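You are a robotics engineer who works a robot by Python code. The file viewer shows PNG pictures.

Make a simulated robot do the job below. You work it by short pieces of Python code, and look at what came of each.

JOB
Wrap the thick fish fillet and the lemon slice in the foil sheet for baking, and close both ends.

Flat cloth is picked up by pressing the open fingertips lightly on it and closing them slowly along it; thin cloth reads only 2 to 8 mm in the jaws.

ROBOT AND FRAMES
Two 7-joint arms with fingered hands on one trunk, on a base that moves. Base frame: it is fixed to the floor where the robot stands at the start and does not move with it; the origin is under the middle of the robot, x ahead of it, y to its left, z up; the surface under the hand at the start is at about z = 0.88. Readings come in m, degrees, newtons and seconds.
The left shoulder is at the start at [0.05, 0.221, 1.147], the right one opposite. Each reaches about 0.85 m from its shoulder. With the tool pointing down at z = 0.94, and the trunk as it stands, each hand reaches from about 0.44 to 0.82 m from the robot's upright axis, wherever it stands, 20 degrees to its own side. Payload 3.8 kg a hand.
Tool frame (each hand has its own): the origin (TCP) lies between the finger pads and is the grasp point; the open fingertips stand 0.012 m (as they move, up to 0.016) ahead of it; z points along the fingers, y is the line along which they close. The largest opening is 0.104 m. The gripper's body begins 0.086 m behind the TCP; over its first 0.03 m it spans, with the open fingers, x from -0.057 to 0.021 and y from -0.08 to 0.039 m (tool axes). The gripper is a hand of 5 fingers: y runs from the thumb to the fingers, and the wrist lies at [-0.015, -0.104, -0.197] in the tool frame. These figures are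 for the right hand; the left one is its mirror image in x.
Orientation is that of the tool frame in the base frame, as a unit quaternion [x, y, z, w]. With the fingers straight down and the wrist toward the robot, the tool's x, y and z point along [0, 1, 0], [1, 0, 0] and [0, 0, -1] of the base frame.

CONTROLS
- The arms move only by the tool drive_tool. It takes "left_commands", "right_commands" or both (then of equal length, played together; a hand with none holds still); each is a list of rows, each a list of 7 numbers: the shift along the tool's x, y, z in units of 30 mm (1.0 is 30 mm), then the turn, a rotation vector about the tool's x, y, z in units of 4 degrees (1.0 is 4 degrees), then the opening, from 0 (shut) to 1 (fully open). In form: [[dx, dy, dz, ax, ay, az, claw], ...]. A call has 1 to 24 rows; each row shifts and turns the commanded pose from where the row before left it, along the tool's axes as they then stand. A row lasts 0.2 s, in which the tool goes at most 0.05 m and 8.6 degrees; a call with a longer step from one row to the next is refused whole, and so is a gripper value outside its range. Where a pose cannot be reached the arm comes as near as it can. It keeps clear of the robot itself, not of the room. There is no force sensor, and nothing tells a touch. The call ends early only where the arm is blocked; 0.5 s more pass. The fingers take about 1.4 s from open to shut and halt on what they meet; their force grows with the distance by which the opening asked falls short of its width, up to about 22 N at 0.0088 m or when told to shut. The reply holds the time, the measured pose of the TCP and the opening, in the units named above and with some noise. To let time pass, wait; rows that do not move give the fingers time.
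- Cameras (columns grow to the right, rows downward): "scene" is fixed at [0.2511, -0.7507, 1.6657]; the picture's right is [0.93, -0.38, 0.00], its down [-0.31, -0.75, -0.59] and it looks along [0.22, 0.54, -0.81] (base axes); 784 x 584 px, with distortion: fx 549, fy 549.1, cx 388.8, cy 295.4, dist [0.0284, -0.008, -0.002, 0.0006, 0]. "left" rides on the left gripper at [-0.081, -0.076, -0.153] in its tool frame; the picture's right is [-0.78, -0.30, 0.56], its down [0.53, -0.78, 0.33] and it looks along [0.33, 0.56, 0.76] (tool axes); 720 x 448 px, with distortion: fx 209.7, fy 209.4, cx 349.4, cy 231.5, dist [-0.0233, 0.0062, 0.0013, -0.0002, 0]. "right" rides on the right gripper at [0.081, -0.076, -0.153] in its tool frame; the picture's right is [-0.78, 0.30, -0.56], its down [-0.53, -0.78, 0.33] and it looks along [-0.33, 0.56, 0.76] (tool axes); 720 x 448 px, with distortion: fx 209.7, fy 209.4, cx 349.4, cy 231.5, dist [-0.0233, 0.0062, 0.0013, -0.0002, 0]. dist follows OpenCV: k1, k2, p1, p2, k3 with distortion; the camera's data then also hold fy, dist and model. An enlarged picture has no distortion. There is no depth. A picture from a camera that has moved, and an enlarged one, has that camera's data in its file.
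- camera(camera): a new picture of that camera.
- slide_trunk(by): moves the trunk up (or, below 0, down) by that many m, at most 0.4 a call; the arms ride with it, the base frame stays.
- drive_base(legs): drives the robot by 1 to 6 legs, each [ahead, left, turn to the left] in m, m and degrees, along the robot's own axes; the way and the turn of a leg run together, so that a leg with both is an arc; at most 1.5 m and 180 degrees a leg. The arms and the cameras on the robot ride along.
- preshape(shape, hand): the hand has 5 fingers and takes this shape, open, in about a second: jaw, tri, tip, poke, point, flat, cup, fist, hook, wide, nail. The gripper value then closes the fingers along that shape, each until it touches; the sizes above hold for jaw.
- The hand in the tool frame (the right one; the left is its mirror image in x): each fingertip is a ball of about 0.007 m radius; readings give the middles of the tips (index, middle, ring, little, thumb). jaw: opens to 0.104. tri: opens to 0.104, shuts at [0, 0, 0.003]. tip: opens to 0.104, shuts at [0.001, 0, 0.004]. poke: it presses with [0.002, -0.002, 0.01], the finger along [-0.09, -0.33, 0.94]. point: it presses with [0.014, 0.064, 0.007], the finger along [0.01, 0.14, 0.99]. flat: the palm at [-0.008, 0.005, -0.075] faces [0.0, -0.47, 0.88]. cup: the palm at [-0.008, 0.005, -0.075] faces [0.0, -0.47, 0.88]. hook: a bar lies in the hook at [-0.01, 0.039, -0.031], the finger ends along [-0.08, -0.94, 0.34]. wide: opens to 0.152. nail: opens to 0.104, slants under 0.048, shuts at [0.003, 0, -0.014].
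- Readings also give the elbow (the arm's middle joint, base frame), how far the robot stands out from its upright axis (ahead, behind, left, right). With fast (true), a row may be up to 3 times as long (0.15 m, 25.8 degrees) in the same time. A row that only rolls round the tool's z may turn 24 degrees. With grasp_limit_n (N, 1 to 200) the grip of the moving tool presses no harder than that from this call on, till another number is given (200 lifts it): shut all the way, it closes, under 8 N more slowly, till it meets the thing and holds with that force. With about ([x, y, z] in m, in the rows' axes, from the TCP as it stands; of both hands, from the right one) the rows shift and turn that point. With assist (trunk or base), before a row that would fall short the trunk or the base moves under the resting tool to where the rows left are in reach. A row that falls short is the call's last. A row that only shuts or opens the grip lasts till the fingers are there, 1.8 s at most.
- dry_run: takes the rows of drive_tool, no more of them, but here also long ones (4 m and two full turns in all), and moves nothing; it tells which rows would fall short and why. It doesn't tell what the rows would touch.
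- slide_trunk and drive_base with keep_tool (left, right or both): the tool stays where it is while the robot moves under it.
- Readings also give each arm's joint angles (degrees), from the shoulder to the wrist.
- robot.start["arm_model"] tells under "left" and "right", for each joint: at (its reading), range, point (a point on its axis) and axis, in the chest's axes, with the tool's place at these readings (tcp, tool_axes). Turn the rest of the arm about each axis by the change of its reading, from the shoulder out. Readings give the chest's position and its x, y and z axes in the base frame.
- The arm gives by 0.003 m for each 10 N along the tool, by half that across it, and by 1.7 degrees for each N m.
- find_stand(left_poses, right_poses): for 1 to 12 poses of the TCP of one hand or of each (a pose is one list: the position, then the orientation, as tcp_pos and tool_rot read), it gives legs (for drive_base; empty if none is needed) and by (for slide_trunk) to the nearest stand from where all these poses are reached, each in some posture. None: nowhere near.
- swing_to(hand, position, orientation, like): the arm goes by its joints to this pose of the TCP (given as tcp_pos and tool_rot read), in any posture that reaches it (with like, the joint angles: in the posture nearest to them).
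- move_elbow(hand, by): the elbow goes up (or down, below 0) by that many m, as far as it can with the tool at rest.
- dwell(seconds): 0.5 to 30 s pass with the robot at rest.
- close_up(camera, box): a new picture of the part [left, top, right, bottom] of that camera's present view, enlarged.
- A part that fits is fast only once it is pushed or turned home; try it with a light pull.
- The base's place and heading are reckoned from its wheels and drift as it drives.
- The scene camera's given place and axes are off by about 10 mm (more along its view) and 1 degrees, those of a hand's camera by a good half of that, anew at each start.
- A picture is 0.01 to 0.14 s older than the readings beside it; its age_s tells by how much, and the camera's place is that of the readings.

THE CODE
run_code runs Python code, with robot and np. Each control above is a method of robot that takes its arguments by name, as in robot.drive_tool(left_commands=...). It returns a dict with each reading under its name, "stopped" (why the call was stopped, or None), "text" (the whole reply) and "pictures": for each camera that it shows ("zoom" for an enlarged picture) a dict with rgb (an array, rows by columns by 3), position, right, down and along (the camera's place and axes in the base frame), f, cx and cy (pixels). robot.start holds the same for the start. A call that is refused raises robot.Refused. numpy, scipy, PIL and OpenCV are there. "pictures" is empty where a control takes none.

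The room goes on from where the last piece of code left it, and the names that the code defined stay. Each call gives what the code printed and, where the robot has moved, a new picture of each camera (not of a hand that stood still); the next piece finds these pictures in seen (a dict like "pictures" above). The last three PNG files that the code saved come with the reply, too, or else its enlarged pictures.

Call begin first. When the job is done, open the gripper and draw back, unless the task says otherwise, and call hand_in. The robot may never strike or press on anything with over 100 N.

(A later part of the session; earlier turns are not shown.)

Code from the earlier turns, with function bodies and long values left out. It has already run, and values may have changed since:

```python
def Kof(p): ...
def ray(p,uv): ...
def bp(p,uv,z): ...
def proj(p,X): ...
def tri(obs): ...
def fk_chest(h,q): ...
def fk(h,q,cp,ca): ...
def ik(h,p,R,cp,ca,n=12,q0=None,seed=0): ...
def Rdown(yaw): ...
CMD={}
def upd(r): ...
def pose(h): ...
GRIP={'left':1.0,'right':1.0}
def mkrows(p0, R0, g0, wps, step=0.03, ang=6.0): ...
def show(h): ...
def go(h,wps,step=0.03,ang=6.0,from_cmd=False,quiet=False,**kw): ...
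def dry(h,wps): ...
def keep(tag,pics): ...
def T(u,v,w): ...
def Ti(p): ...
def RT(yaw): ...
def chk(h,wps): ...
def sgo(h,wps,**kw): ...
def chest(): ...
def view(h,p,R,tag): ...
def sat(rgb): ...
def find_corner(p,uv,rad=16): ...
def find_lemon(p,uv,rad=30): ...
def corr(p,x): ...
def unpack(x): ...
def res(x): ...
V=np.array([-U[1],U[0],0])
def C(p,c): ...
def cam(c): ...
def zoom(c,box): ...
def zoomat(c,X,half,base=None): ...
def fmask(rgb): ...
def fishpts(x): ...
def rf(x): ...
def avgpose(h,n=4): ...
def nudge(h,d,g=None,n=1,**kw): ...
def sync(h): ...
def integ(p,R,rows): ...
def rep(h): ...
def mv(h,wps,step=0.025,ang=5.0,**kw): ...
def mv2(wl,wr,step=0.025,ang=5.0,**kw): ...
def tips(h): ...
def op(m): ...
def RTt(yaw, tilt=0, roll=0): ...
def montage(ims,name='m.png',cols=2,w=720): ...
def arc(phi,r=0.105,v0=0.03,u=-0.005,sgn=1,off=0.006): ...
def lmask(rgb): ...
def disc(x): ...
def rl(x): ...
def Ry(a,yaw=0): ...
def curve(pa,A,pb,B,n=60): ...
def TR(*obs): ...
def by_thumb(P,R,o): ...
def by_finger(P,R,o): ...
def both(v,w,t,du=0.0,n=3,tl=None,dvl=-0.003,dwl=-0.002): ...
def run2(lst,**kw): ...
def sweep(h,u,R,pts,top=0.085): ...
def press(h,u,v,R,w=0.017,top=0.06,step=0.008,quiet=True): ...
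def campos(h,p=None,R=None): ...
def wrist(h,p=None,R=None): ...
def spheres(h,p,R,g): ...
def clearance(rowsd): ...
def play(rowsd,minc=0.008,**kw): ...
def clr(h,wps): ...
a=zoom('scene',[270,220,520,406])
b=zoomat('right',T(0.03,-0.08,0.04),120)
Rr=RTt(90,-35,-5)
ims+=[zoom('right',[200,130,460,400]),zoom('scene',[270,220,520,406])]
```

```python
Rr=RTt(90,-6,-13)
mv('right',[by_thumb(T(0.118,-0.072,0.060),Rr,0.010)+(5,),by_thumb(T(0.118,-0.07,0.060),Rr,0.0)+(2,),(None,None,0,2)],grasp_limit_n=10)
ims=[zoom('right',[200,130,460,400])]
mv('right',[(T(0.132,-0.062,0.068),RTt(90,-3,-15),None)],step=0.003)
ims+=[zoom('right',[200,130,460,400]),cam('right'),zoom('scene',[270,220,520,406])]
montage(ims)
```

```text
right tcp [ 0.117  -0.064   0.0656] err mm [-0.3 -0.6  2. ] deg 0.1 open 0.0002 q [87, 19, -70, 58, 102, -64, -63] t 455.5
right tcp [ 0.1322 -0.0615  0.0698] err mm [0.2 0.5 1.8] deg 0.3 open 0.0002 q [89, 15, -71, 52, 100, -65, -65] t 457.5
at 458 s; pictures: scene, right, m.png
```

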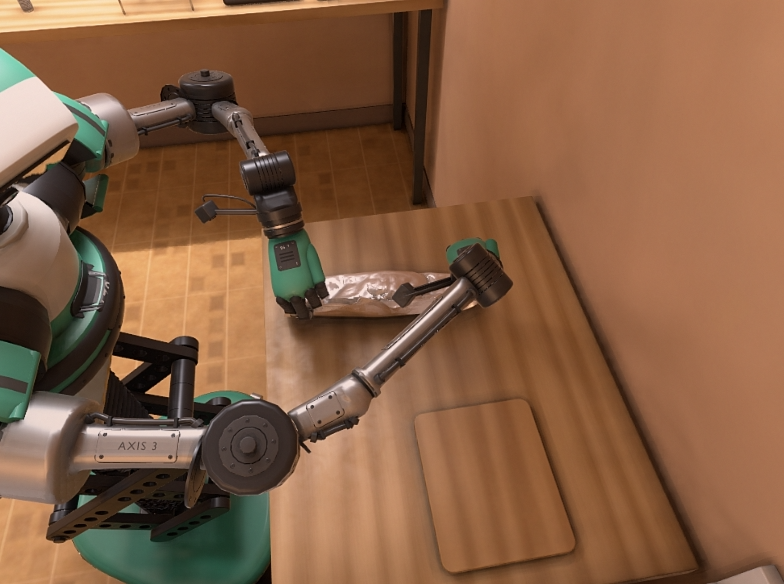

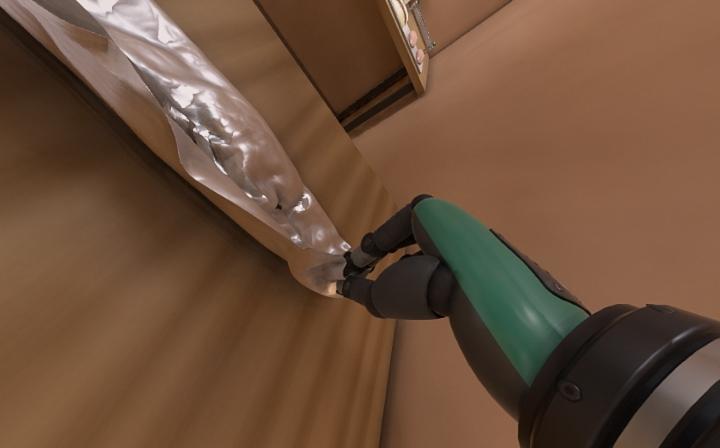

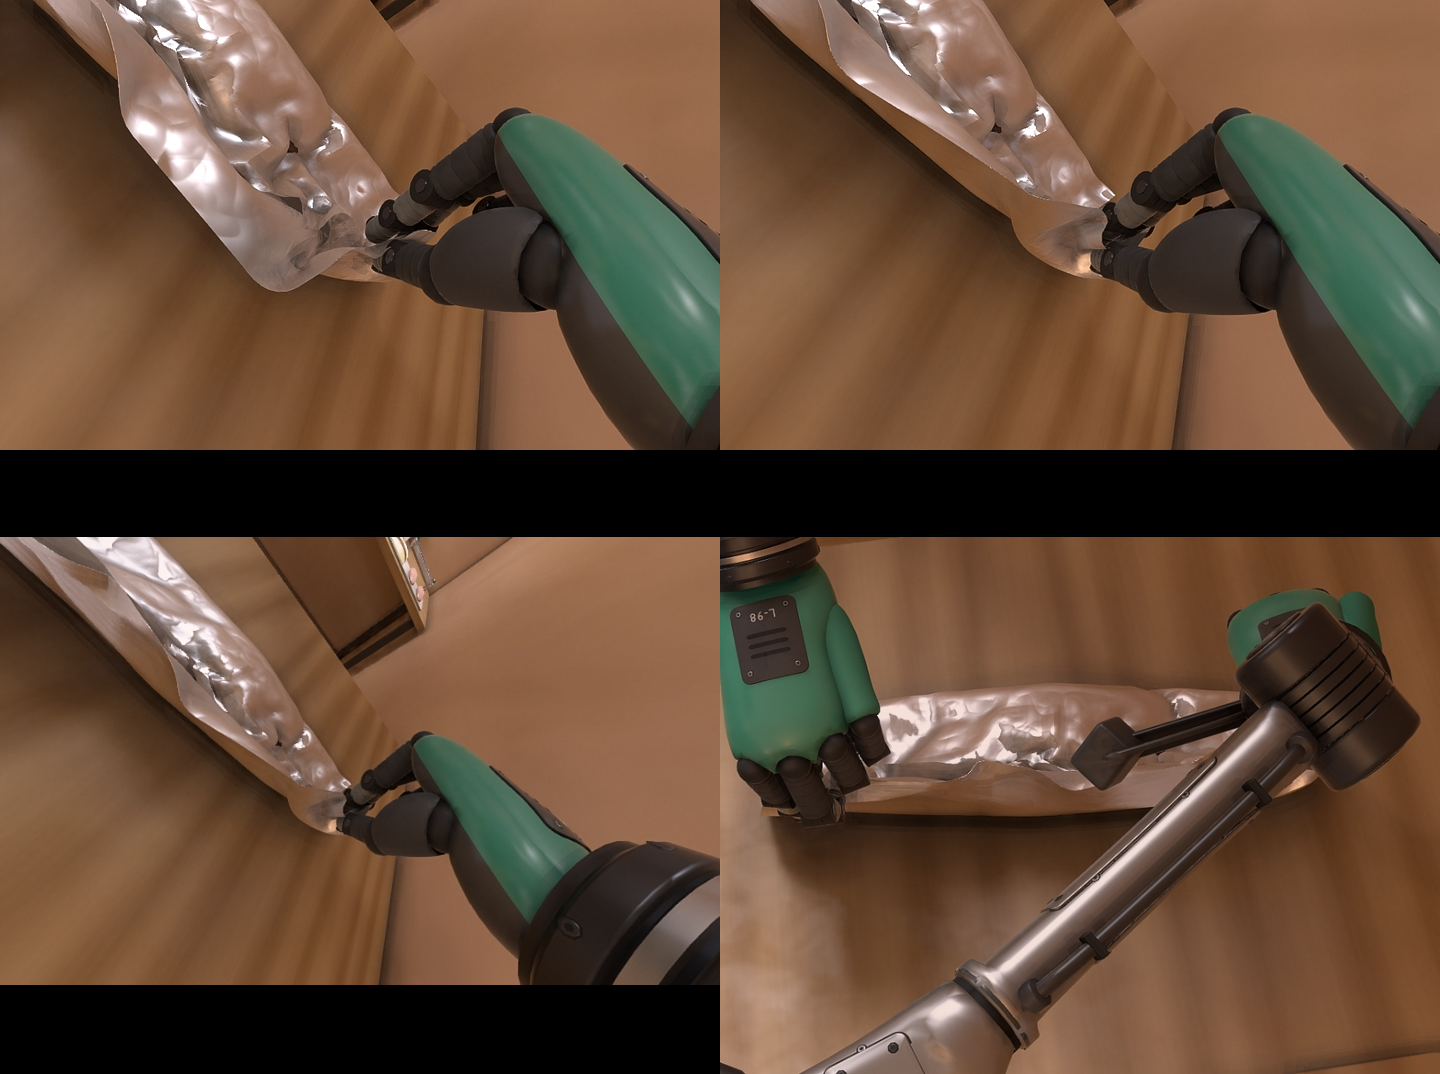

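```python
def b2(vn,wn,tn,vf,wf,tf,un=-0.14,uf=0.135,n=4):
    return (T(un,vn,wn+0.003),RTt(-90,tn,9),None,n),(T(uf,vf,wf-0.002),RTt(90,tf,-15),None,n)
run2([b2(-0.04,0.077,-8,-0.053,0.074,3),b2(-0.016,0.074,-18,-0.033,0.071,10)])
ims=[cam('left'),cam('right'),zoom('scene',[270,220,520,406])]
run2([b2(0.004,0.064,-28,-0.014,0.062,16),b2(0.02,0.05,-35,0.0,0.049,19,uf=0.134)])
ims+=[cam('left'),cam('right'),zoom('scene',[270,220,520,406])]
montage([ims[i] for i in(0,3,1,4,2,5)])
```

```text
left tcp [-0.1408 -0.0145  0.0734] err mm [-0.8  1.5 -3.6] deg 0.2 open 0.0002 q [61, 65, -56, 129, 103, -48, -41] t 463.3
right tcp [ 0.1363 -0.0332  0.0714] err mm [ 1.3 -0.2  2.4] deg 0.4 open 0.0002 q [95, 3, -76, 40, 93, -70, -62] t 463.3
right hand would fall short: row 8 (row 8: the arm is stretched; short by 0.005 m and 1.0 degrees; the last pose is in reach with the trunk moved by -0.05 m; with assist the robot looks for a place from which the rows are in reach)
left fingertips at the last pose, as now bent (base frame): [[0.337, -0.158, 0.926], [0.355, -0.16, 0.928], [0.37, -0.118, 0.984], [0.382, -0.115, 0.989], [0.348, -0.152, 0.923]]
right fingertips at the last pose, as now bent (base frame): [[0.599, -0.243, 0.923], [0.615, -0.246, 0.927], [0.619, -0.227, 0.996], [0.629, -0.229, 1.004], [0.606, -0.253, 0.929]]
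Traceback (most recent call last):
  File "code70", line 4, in run2
    def run2(lst,**kw): return mv2([x[0] for x in lst],[x[1] for x in lst],**kw)
                               ~~~^^^^^^^^^^^^^^^^^^^^^^^^^^^^^^^^^^^^^^^^^^^^^^
  File "code25", line 35, in mv2
    return play({'left':mkrows(*CMD['left'],GRIP['left'],wl,step,ang)[0],'right':mkrows(*CMD['right'],GRIP['right'],wr,step,ang)[0]},**kw)
  File "code92", line 29, in play
    return _play(rowsd,**kw)
  File "code25", line 21, in play
    print(d['text'][:800]);raise RuntimeError('not reachable')
                           ^^^^^^^^^^^^^^^^^^^^^^^^^^^^^^^^^^^
RuntimeError: not reachable
at 464 s; pictures: scene, right, left, 844_zoom.png
```

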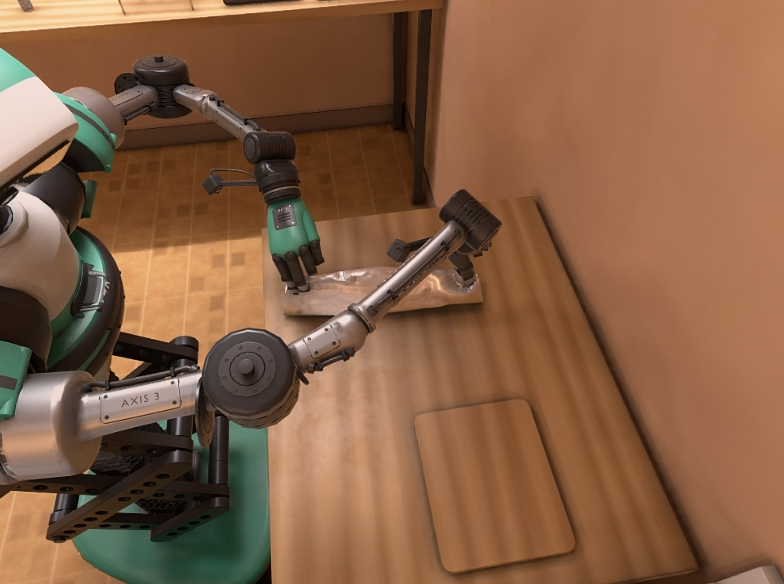

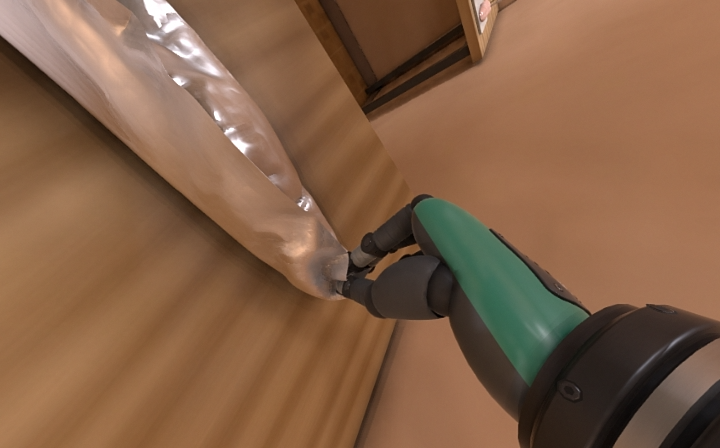

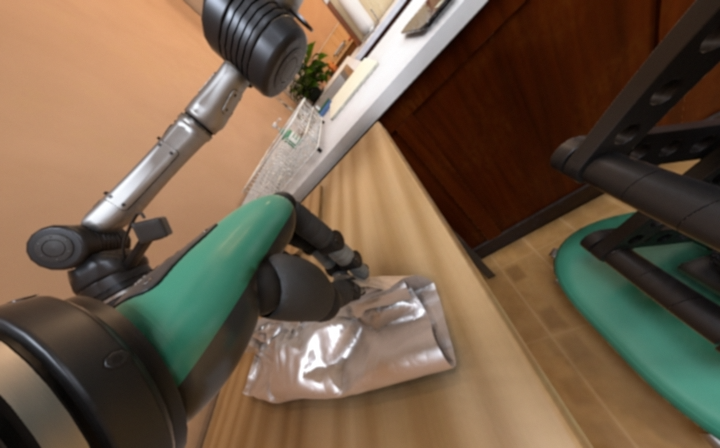

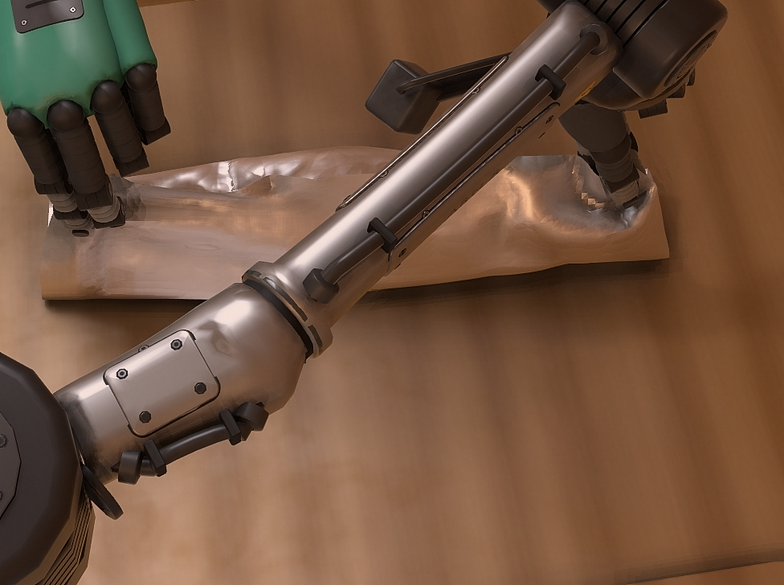

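```python
def b2(vn,wn,tn,vf,wf,tf,un=-0.14,uf=0.135,n=4,rf=-20):
    return (T(un,vn,wn+0.003),RTt(-90,tn,9),None,n),(T(uf,vf,wf-0.002),RTt(90,tf,rf),None,n)
run2([b2(0.003,0.063,-28,-0.014,0.061,11,rf=-18),b2(0.018,0.049,-35,0.001,0.047,12,uf=0.134)])
ims=[cam('left'),cam('right'),zoom('scene',[270,220,520,406])]
run2([b2(0.027,0.036,-38,0.009,0.034,12,uf=0.132,un=-0.138)])
ims+=[cam('left'),cam('right'),zoom('scene',[270,220,520,406])]
montage([ims[i] for i in(0,3,1,4,2,5)])
```

```text
left tcp [-0.1403  0.0204  0.0488] err mm [-0.3  2.4 -3.2] deg 0.3 open 0.0002 q [38, 74, -46, 124, 137, -39, -82] t 466.3
right tcp [ 0.1332 -0.0007  0.0465] err mm [-0.8 -1.7  1.5] deg 0.2 open 0.0002 q [93, 0, -79, 42, 88, -64, -59] t 466.3
left tcp [-0.1381  0.0293  0.0358] err mm [-0.1  2.3 -3.2] deg 0.5 open 0.0002 q [34, 74, -45, 121, 144, -40, -91] t 468.0
right tcp [0.132  0.0084 0.0349] err mm [-0.  -0.6  2.9] deg 0.2 open 0.0002 q [92, -2, -79, 40, 87, -63, -59] t 468.0
at 468 s; pictures: scene, right, left, m.png
```

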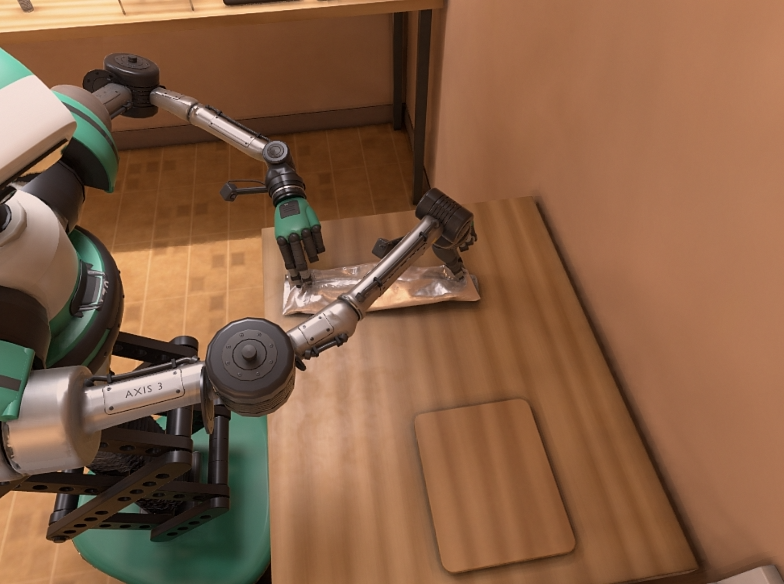

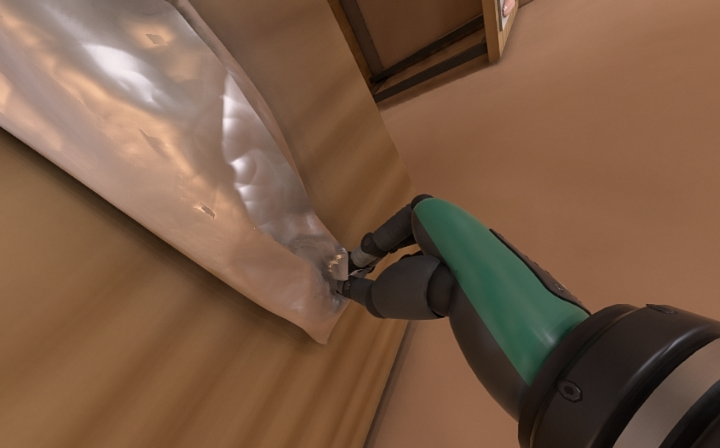

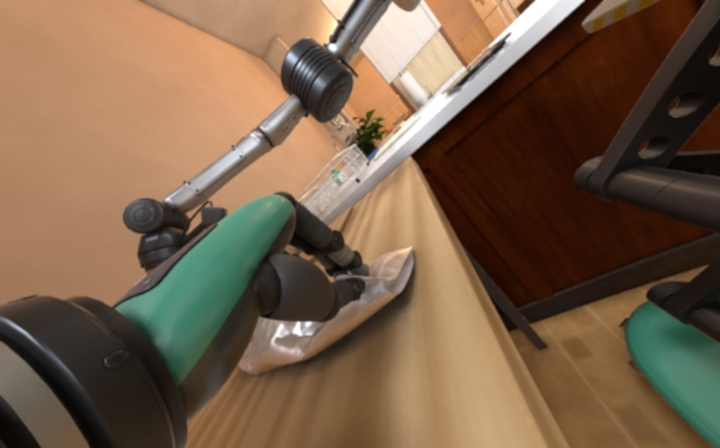

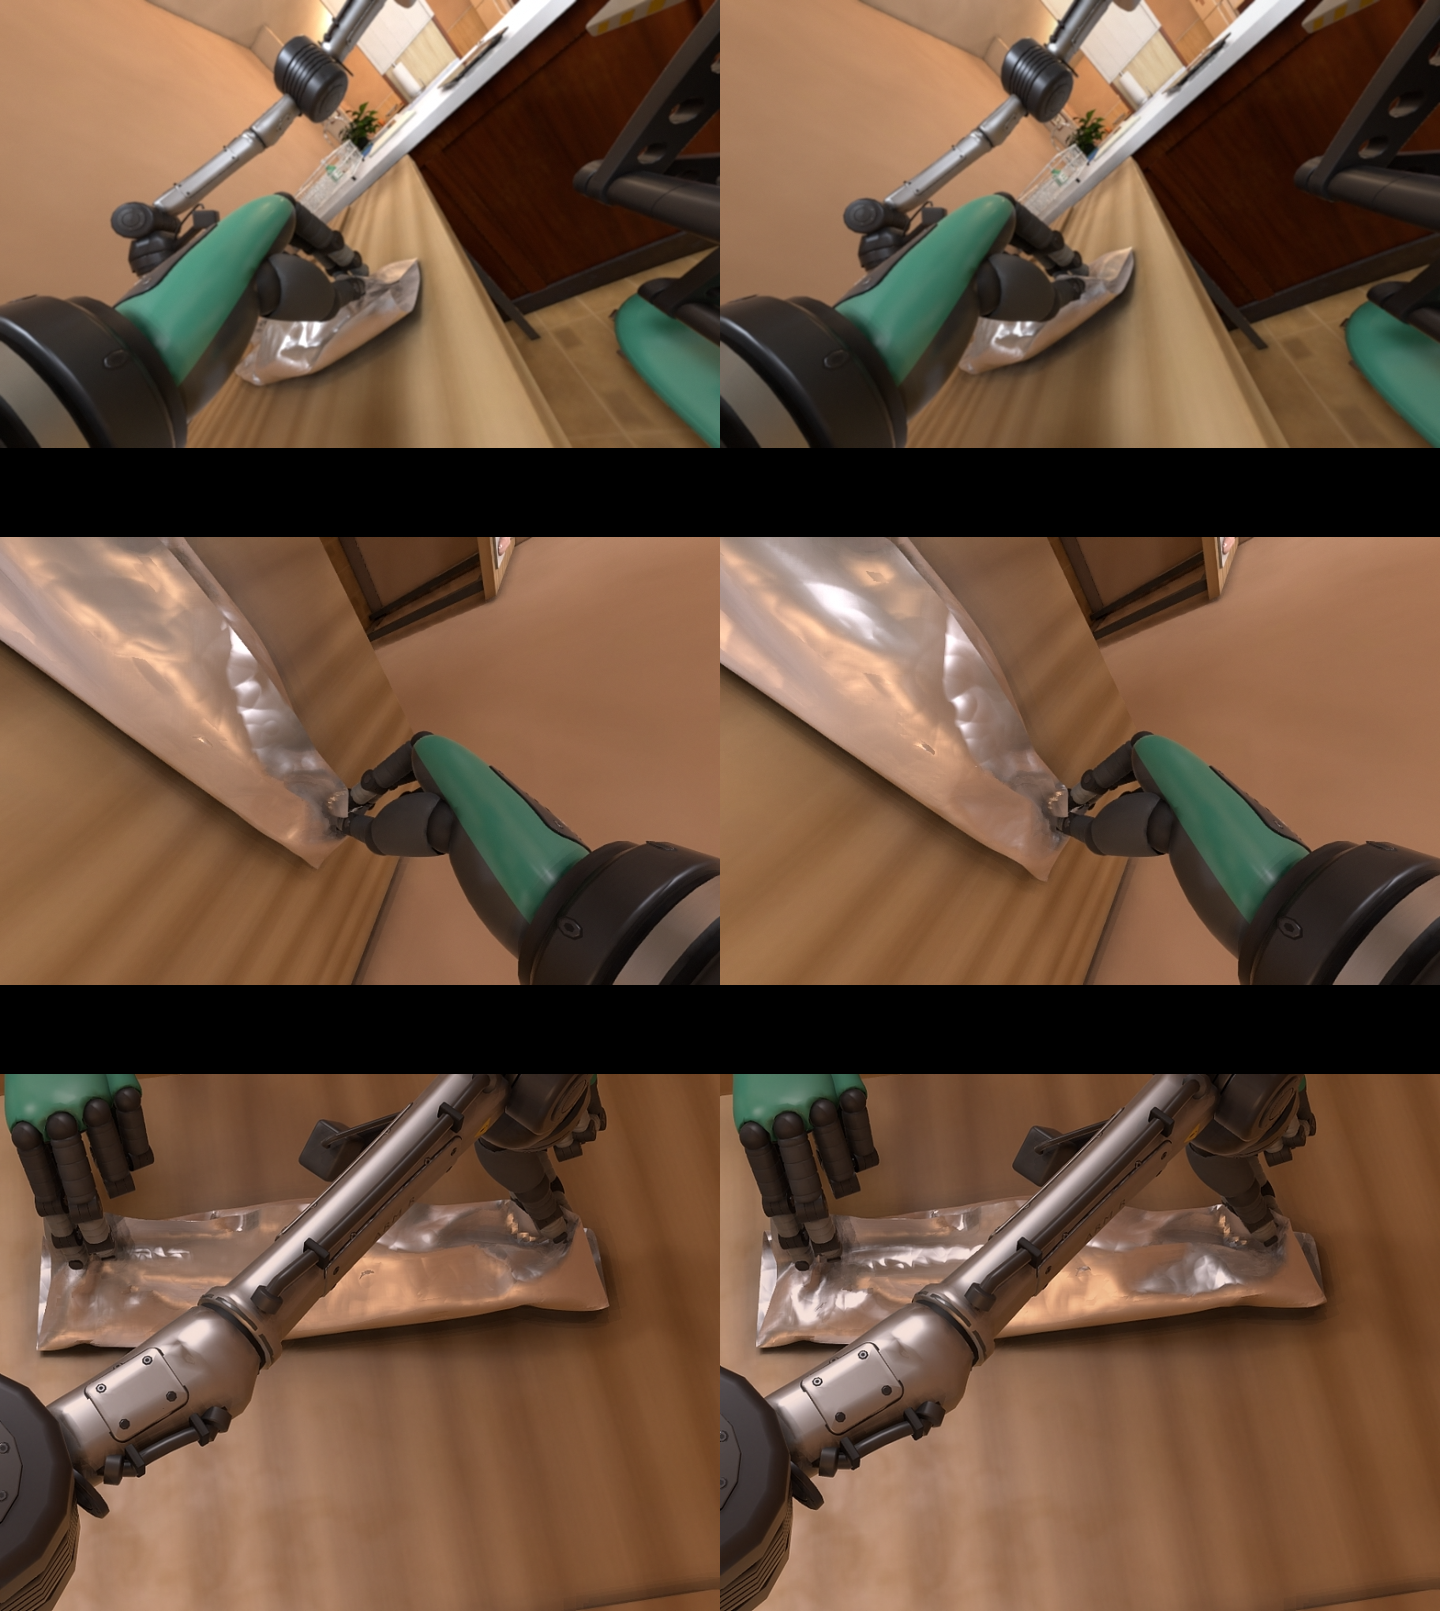

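```python
mv('right',[(T(0.132,0.012,0.033),None,op(0.016),4),(None,None,None,2)])
mv('right',[(T(0.128,0.02,0.048),RTt(90,8,-18),None),(T(0.12,0.018,0.075),RTt(90,3,-15),None)],step=0.005,ang=3)
ims=[cam('right')]
mv('right',[(T(0.11,-0.10,0.11),RTt(70,0,0),None),(T(0.10,-0.19,0.10),RTt(70,0,0),None)])
a=zoom('scene',[270,220,520,406]);b=zoomat('right',T(0.04,-0.0,0.03),130)
```

```text
right tcp [0.1316 0.0102 0.0362] err mm [-0.4 -1.8  3.2] deg 0.2 open 0.0175 q [92, -3, -79, 39, 87, -63, -60] t 473.7
right tcp [0.1209 0.0153 0.0766] err mm [ 0.9 -2.7  1.6] deg 0.4 open 0.0175 q [95, 2, -78, 44, 98, -63, -58] t 476.2
right tcp [ 0.0988 -0.1906  0.102 ] err mm [-1.2 -0.6  2. ] deg 0.2 open 0.0175 q [93, 34, -74, 65, 105, -72, -42] t 478.8
at 479 s; pictures: scene, right, 865_zoom.png, 867_zoom.png
```

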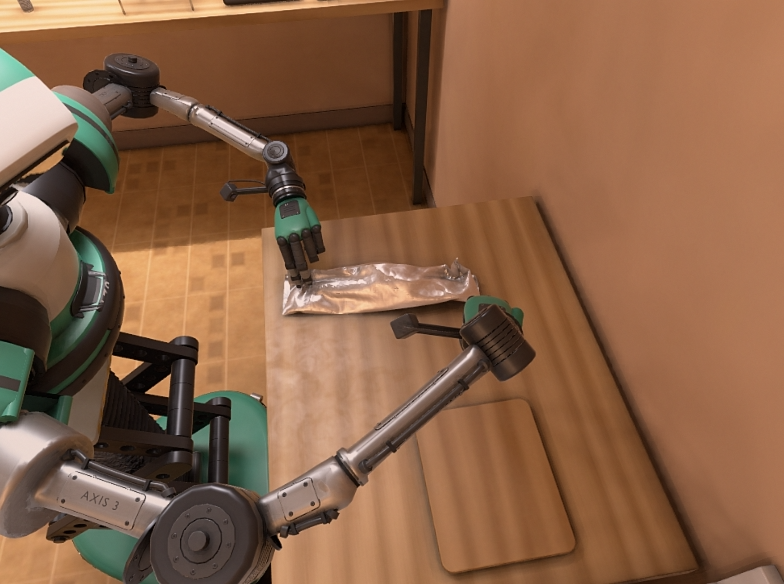

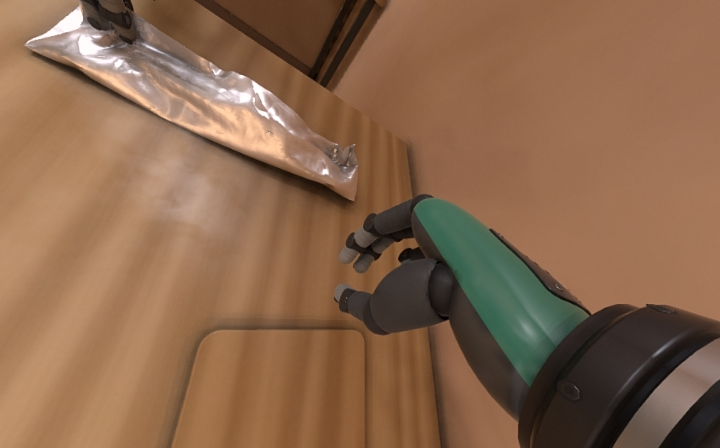

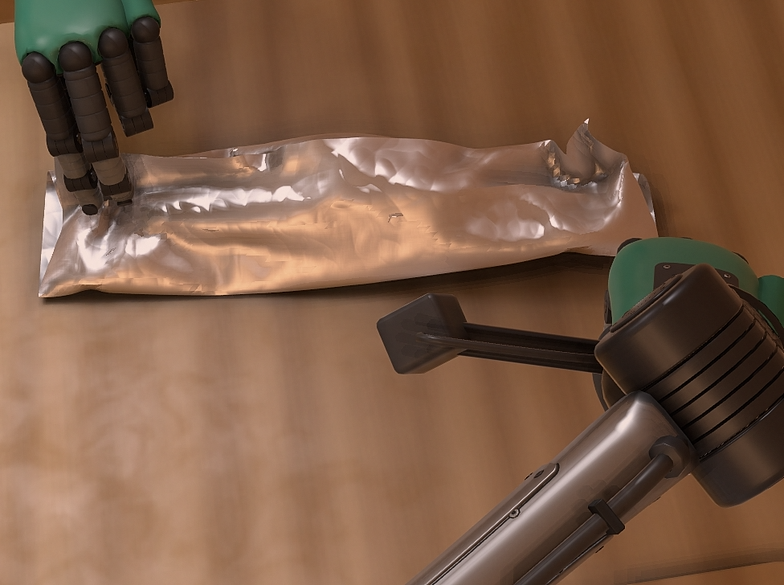

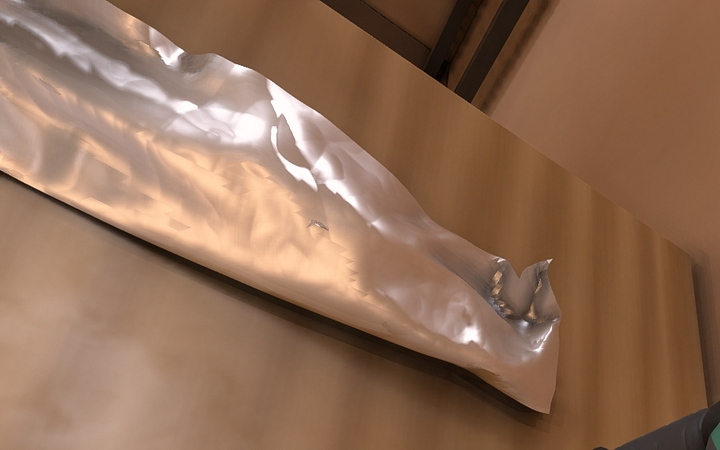

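```python
mv('left',[(None,None,op(0.016),4),(None,None,None,2)])
p,R=CMD['left']
mv('left',[(p-R[:,2]*0.04+V*0.015,None,None)],step=0.005)
mv('left',[(T(-0.08,0.15,0.09),RTt(-85,-20,0),None),(T(-0.03,0.19,0.08),RTt(-85,-18,0),None)])
a=zoom('scene',[270,220,520,406]);c=zoomat('left',T(0.0,0.0,0.03),150);b=cam('right')
```

```text
left tcp [-0.1382  0.0297  0.0344] err mm [-0.2  2.7 -4.6] deg 0.4 open 0.0153 q [35, 74, -45, 121, 144, -40, -91] t 481.1
left tcp [-0.1448  0.0675  0.0672] err mm [-0.6  1.2 -2.9] deg 0.4 open 0.0153 q [31, 84, -39, 122, 155, -45, -96] t 483.6
left tcp [-0.0293  0.1924  0.0768] err mm [ 0.7  2.4 -3.2] deg 0.5 open 0.0153 q [58, 64, -42, 87, 124, -80, -71] t 485.6
at 486 s; pictures: scene, left, 875_zoom.png, 877_zoom.png
```

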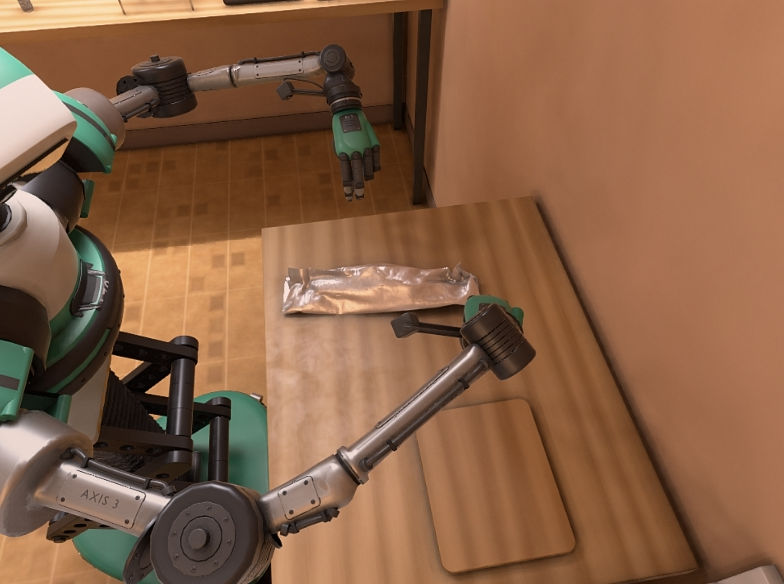

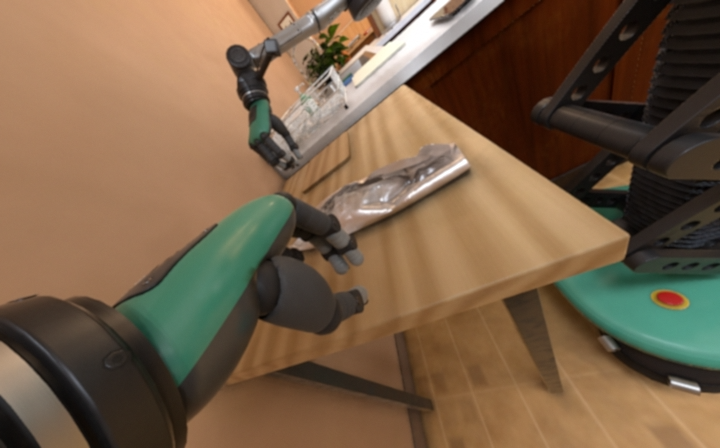

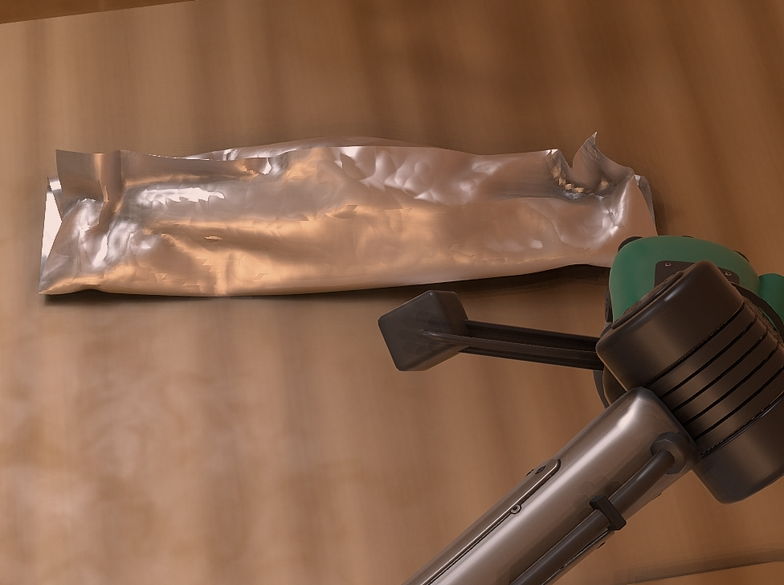

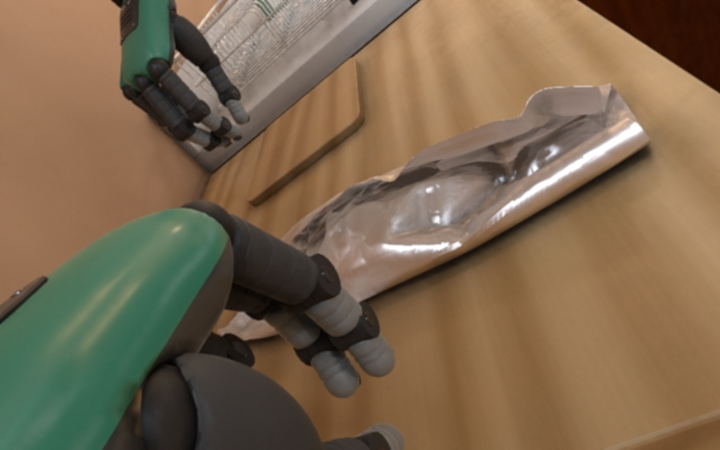

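```python
print('corner',TR((a,(56,150)),(c,(611,84))),'nearL',TR((a,(47,178)),(c,(648,143))),'nearR',TR((a,(38,293)),(b,(25,44))))
print(curve(c,[(570,86),(535,92),(480,124),(430,147),(400,168),(360,181),(320,208),(290,232)],a,[(56,150),(120,150),(200,159),(270,157),(310,147),(400,147),(450,152),(500,156),(555,150)]))
print('left boundary',Ti(bp(c,[(645,148),(560,197),(470,248),(400,285),(370,300)],0.885)))
print('right boundary',Ti(bp(a,[(100,291),(220,295),(330,290),(450,280),(560,263),(610,268)],0.892)))
print('far tip',TR((a,(596,131)),(b,(354,144))),'farR',Ti(bp(b,[(354,200)],0.89)))
mv('left',[(T(0.07,0.15,0.07),RTt(-70,-12,0),None)])
c2=zoomat('left',T(0.06,0.0,0.03),150)
```

```text
corner [-0.1664  0.0508  0.0483  0.0038] nearL [-0.173   0.0605  0.0121  0.0004] nearR [-0.1829 -0.013   0.0023  0.0006]
[[-0.1546  0.0422  0.0559  0.0001]
 [-0.1397  0.0356  0.0609  0.0001]
 [-0.1076  0.0282  0.0599  0.0001]
 [-0.0765  0.0187  0.0612  0.    ]
 [-0.0539  0.0167  0.0602  0.0001]
 [-0.0276  0.013   0.067   0.    ]
 [ 0.0077  0.0089  0.066   0.0001]
 [ 0.0392  0.0046  0.0623  0.    ]]
left boundary [[-0.1728  0.0538  0.005 ]
 [-0.1243  0.0536  0.005 ]
 [-0.0651  0.0526  0.005 ]
 [-0.0121  0.0492  0.005 ]
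 [ 0.013   0.0468  0.005 ]]
right boundary [[-0.148  -0.0235  0.012 ]
 [-0.0834 -0.0369  0.012 ]
 [-0.0236 -0.0435  0.012 ]
 [ 0.0424 -0.0477  0.012 ]
 [ 0.1046 -0.0465  0.012 ]
 [ 0.1311 -0.0543  0.012 ]]
far tip [0.1295 0.0038 0.0639 0.0028] farR [[ 0.1677 -0.0468  0.01  ]]
left tcp [0.0684 0.1536 0.0661] err mm [-1.6  3.6 -3.9] deg 0.1 open 0.0153 q [70, 49, -50, 75, 107, -72, -55] t 487.2
at 487 s; pictures: scene, left, 883_zoom.png
```

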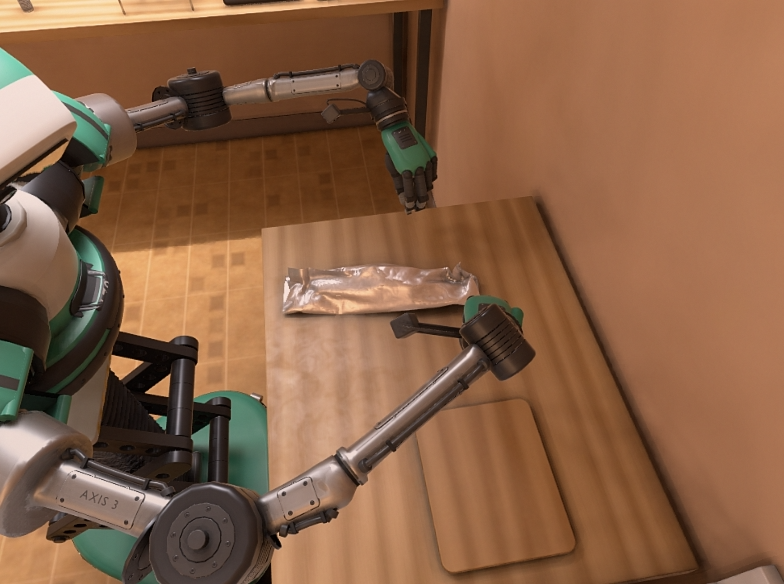

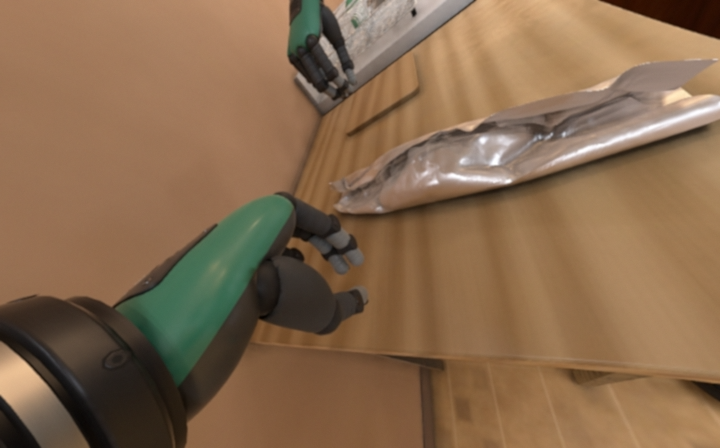

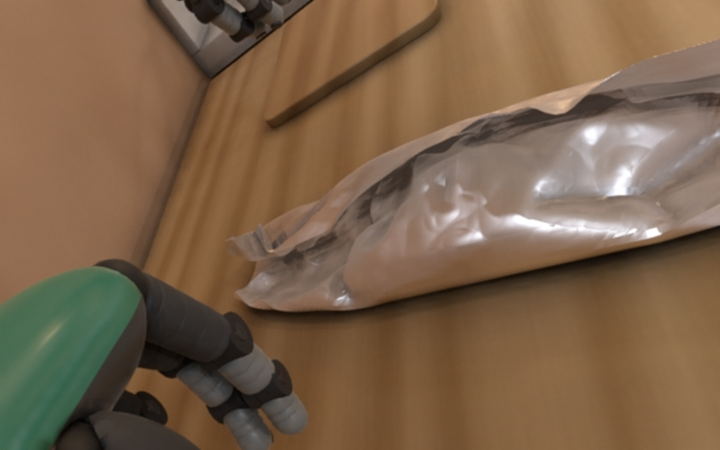

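```python
mv('left',[(T(0.03,0.22,0.09),RTt(-78,-12,0),None)])
r=upd(robot.preshape(shape='jaw',hand='right'));GRIP['right']=1.0
mv('right',[(None,None,0.0,1)],grasp_limit_n=5)
vc=lambda u: 0.003-0.095*u
def sweep(h,u,R,pts,top=0.09):
    mv(h,[(T(u,pts[0][0],top),R,None)],quiet=True)
    mv(h,[(T(u,pts[0][0],pts[0][1]),None,None)],step=0.008,quiet=True)
    mv(h,[(T(u,v,w),None,None) for v,w in pts[1:]],step=0.006)
    mv(h,[(T(u,pts[-1][0]-np.sign(pts[0][0]-pts[-1][0])*0.006,top),None,None)],step=0.012,quiet=True)
RR=RTt(84,0,0)
u=-0.01;sweep('right',u,RR,[(vc(u)-0.028,0.056),(vc(u)+0.0,0.055),(vc(u)+0.025,0.051),(vc(u)+0.040,0.040)])
ims=[zoomat('left',T(0.0,0.0,0.03),140)]
u=0.035;sweep('right',u,RR,[(vc(u)-0.028,0.05),(vc(u)+0.0,0.048),(vc(u)+0.025,0.044),(vc(u)+0.040,0.034)])
ims+=[zoomat('left',T(0.0,0.0,0.03),140)]
u=-0.062;sweep('right',u,RR,[(vc(u)-0.028,0.05),(vc(u)+0.0,0.047),(vc(u)+0.025,0.043),(vc(u)+0.042,0.032)])
ims+=[zoomat('left',T(0.0,0.0,0.03),140)]
mv('right',[(T(0.0,-0.19,0.11),RTt(70,0,0),None)])
ims+=[zoom('scene',[270,220,520,406])]
montage(ims)
```

```text
left tcp [0.0311 0.2237 0.0857] err mm [ 1.1  3.7 -4.3] deg 0.2 open 0.0153 q [69, 56, -46, 72, 114, -84, -67] t 489.0
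right tcp [ 0.0992 -0.1912  0.102 ] err mm [-0.8 -1.2  2. ] deg 0.0 open 0.0001 q [93, 34, -74, 65, 105, -72, -42] t 494.4
right tcp [-0.0097  0.0447  0.0423] err mm [0.3 0.7 2.3] deg 0.2 open 0.0001 q [90, 15, -82, 77, 96, -60, -26] t 501.2
right tcp [0.0355 0.0382 0.0372] err mm [ 0.5 -1.4  3.2] deg 0.2 open 0.0001 q [89, 9, -79, 62, 98, -63, -37] t 508.6
right tcp [-0.0604  0.0513  0.0362] err mm [1.6 0.4 4.2] deg 0.2 open 0.0001 q [89, 18, -84, 90, 91, -57, -16] t 516.7
right tcp [ 0.0018 -0.19    0.113 ] err mm [ 1.8 -0.   3. ] deg 0.3 open 0.0001 q [92, 51, -74, 97, 104, -67, -27] t 521.1
at 521 s; pictures: scene, right, left, m.png
```

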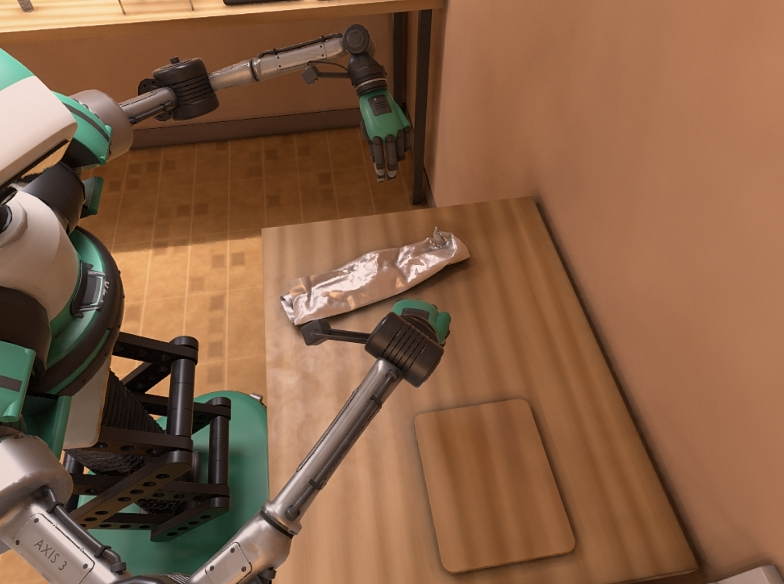

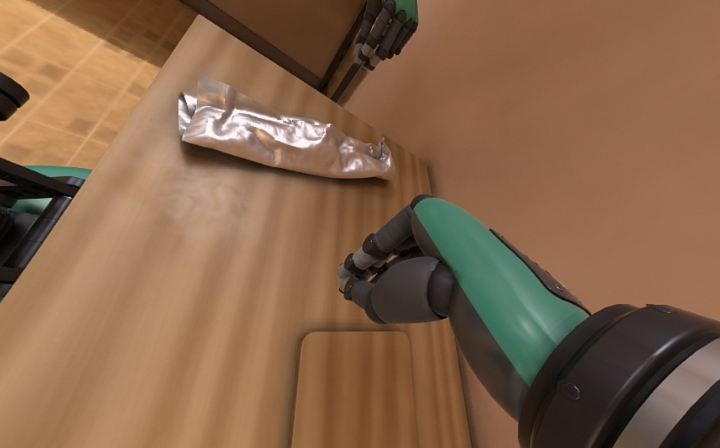

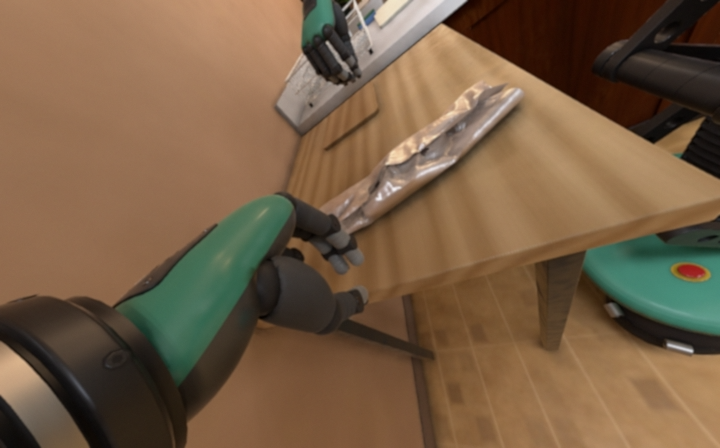

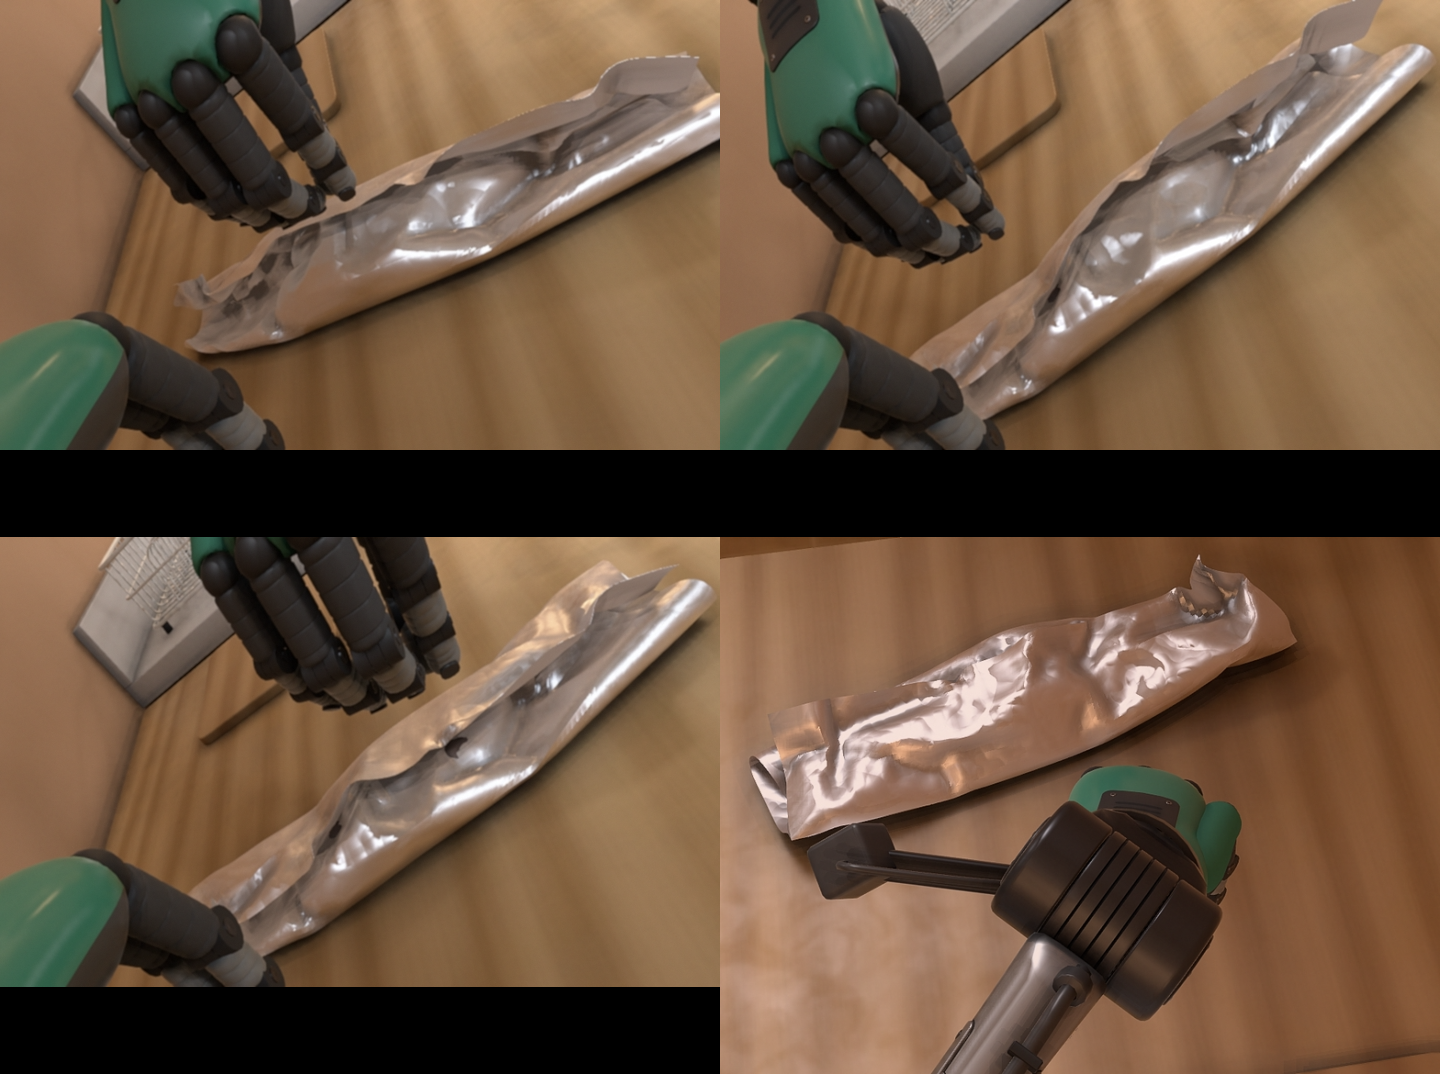

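```python
mv('right',[(T(0.06,-0.22,0.11),RTt(85,0,0),None)])
mv('left',[(T(-0.05,0.16,0.12),RTt(-70,0,0),None)])
a=zoom('scene',[260,190,500,369]);b=zoomat('right',T(0.0,0.03,0.02),160);c=zoomat('left',T(0.0,0.03,0.02),170)
```

```text
right tcp [ 0.0595 -0.2195  0.1122] err mm [-0.5  0.5  2.2] deg 0.1 open 0.0001 q [92, 39, -71, 69, 111, -81, -56] t 522.3
left tcp [-0.0508  0.161   0.1179] err mm [-0.8  1.  -2.1] deg 0.4 open 0.0153 q [70, 67, -48, 106, 105, -78, -35] t 523.6
at 524 s; pictures: scene, right, left, 928_zoom.png, 930_zoom.png, 932_zoom.png
```

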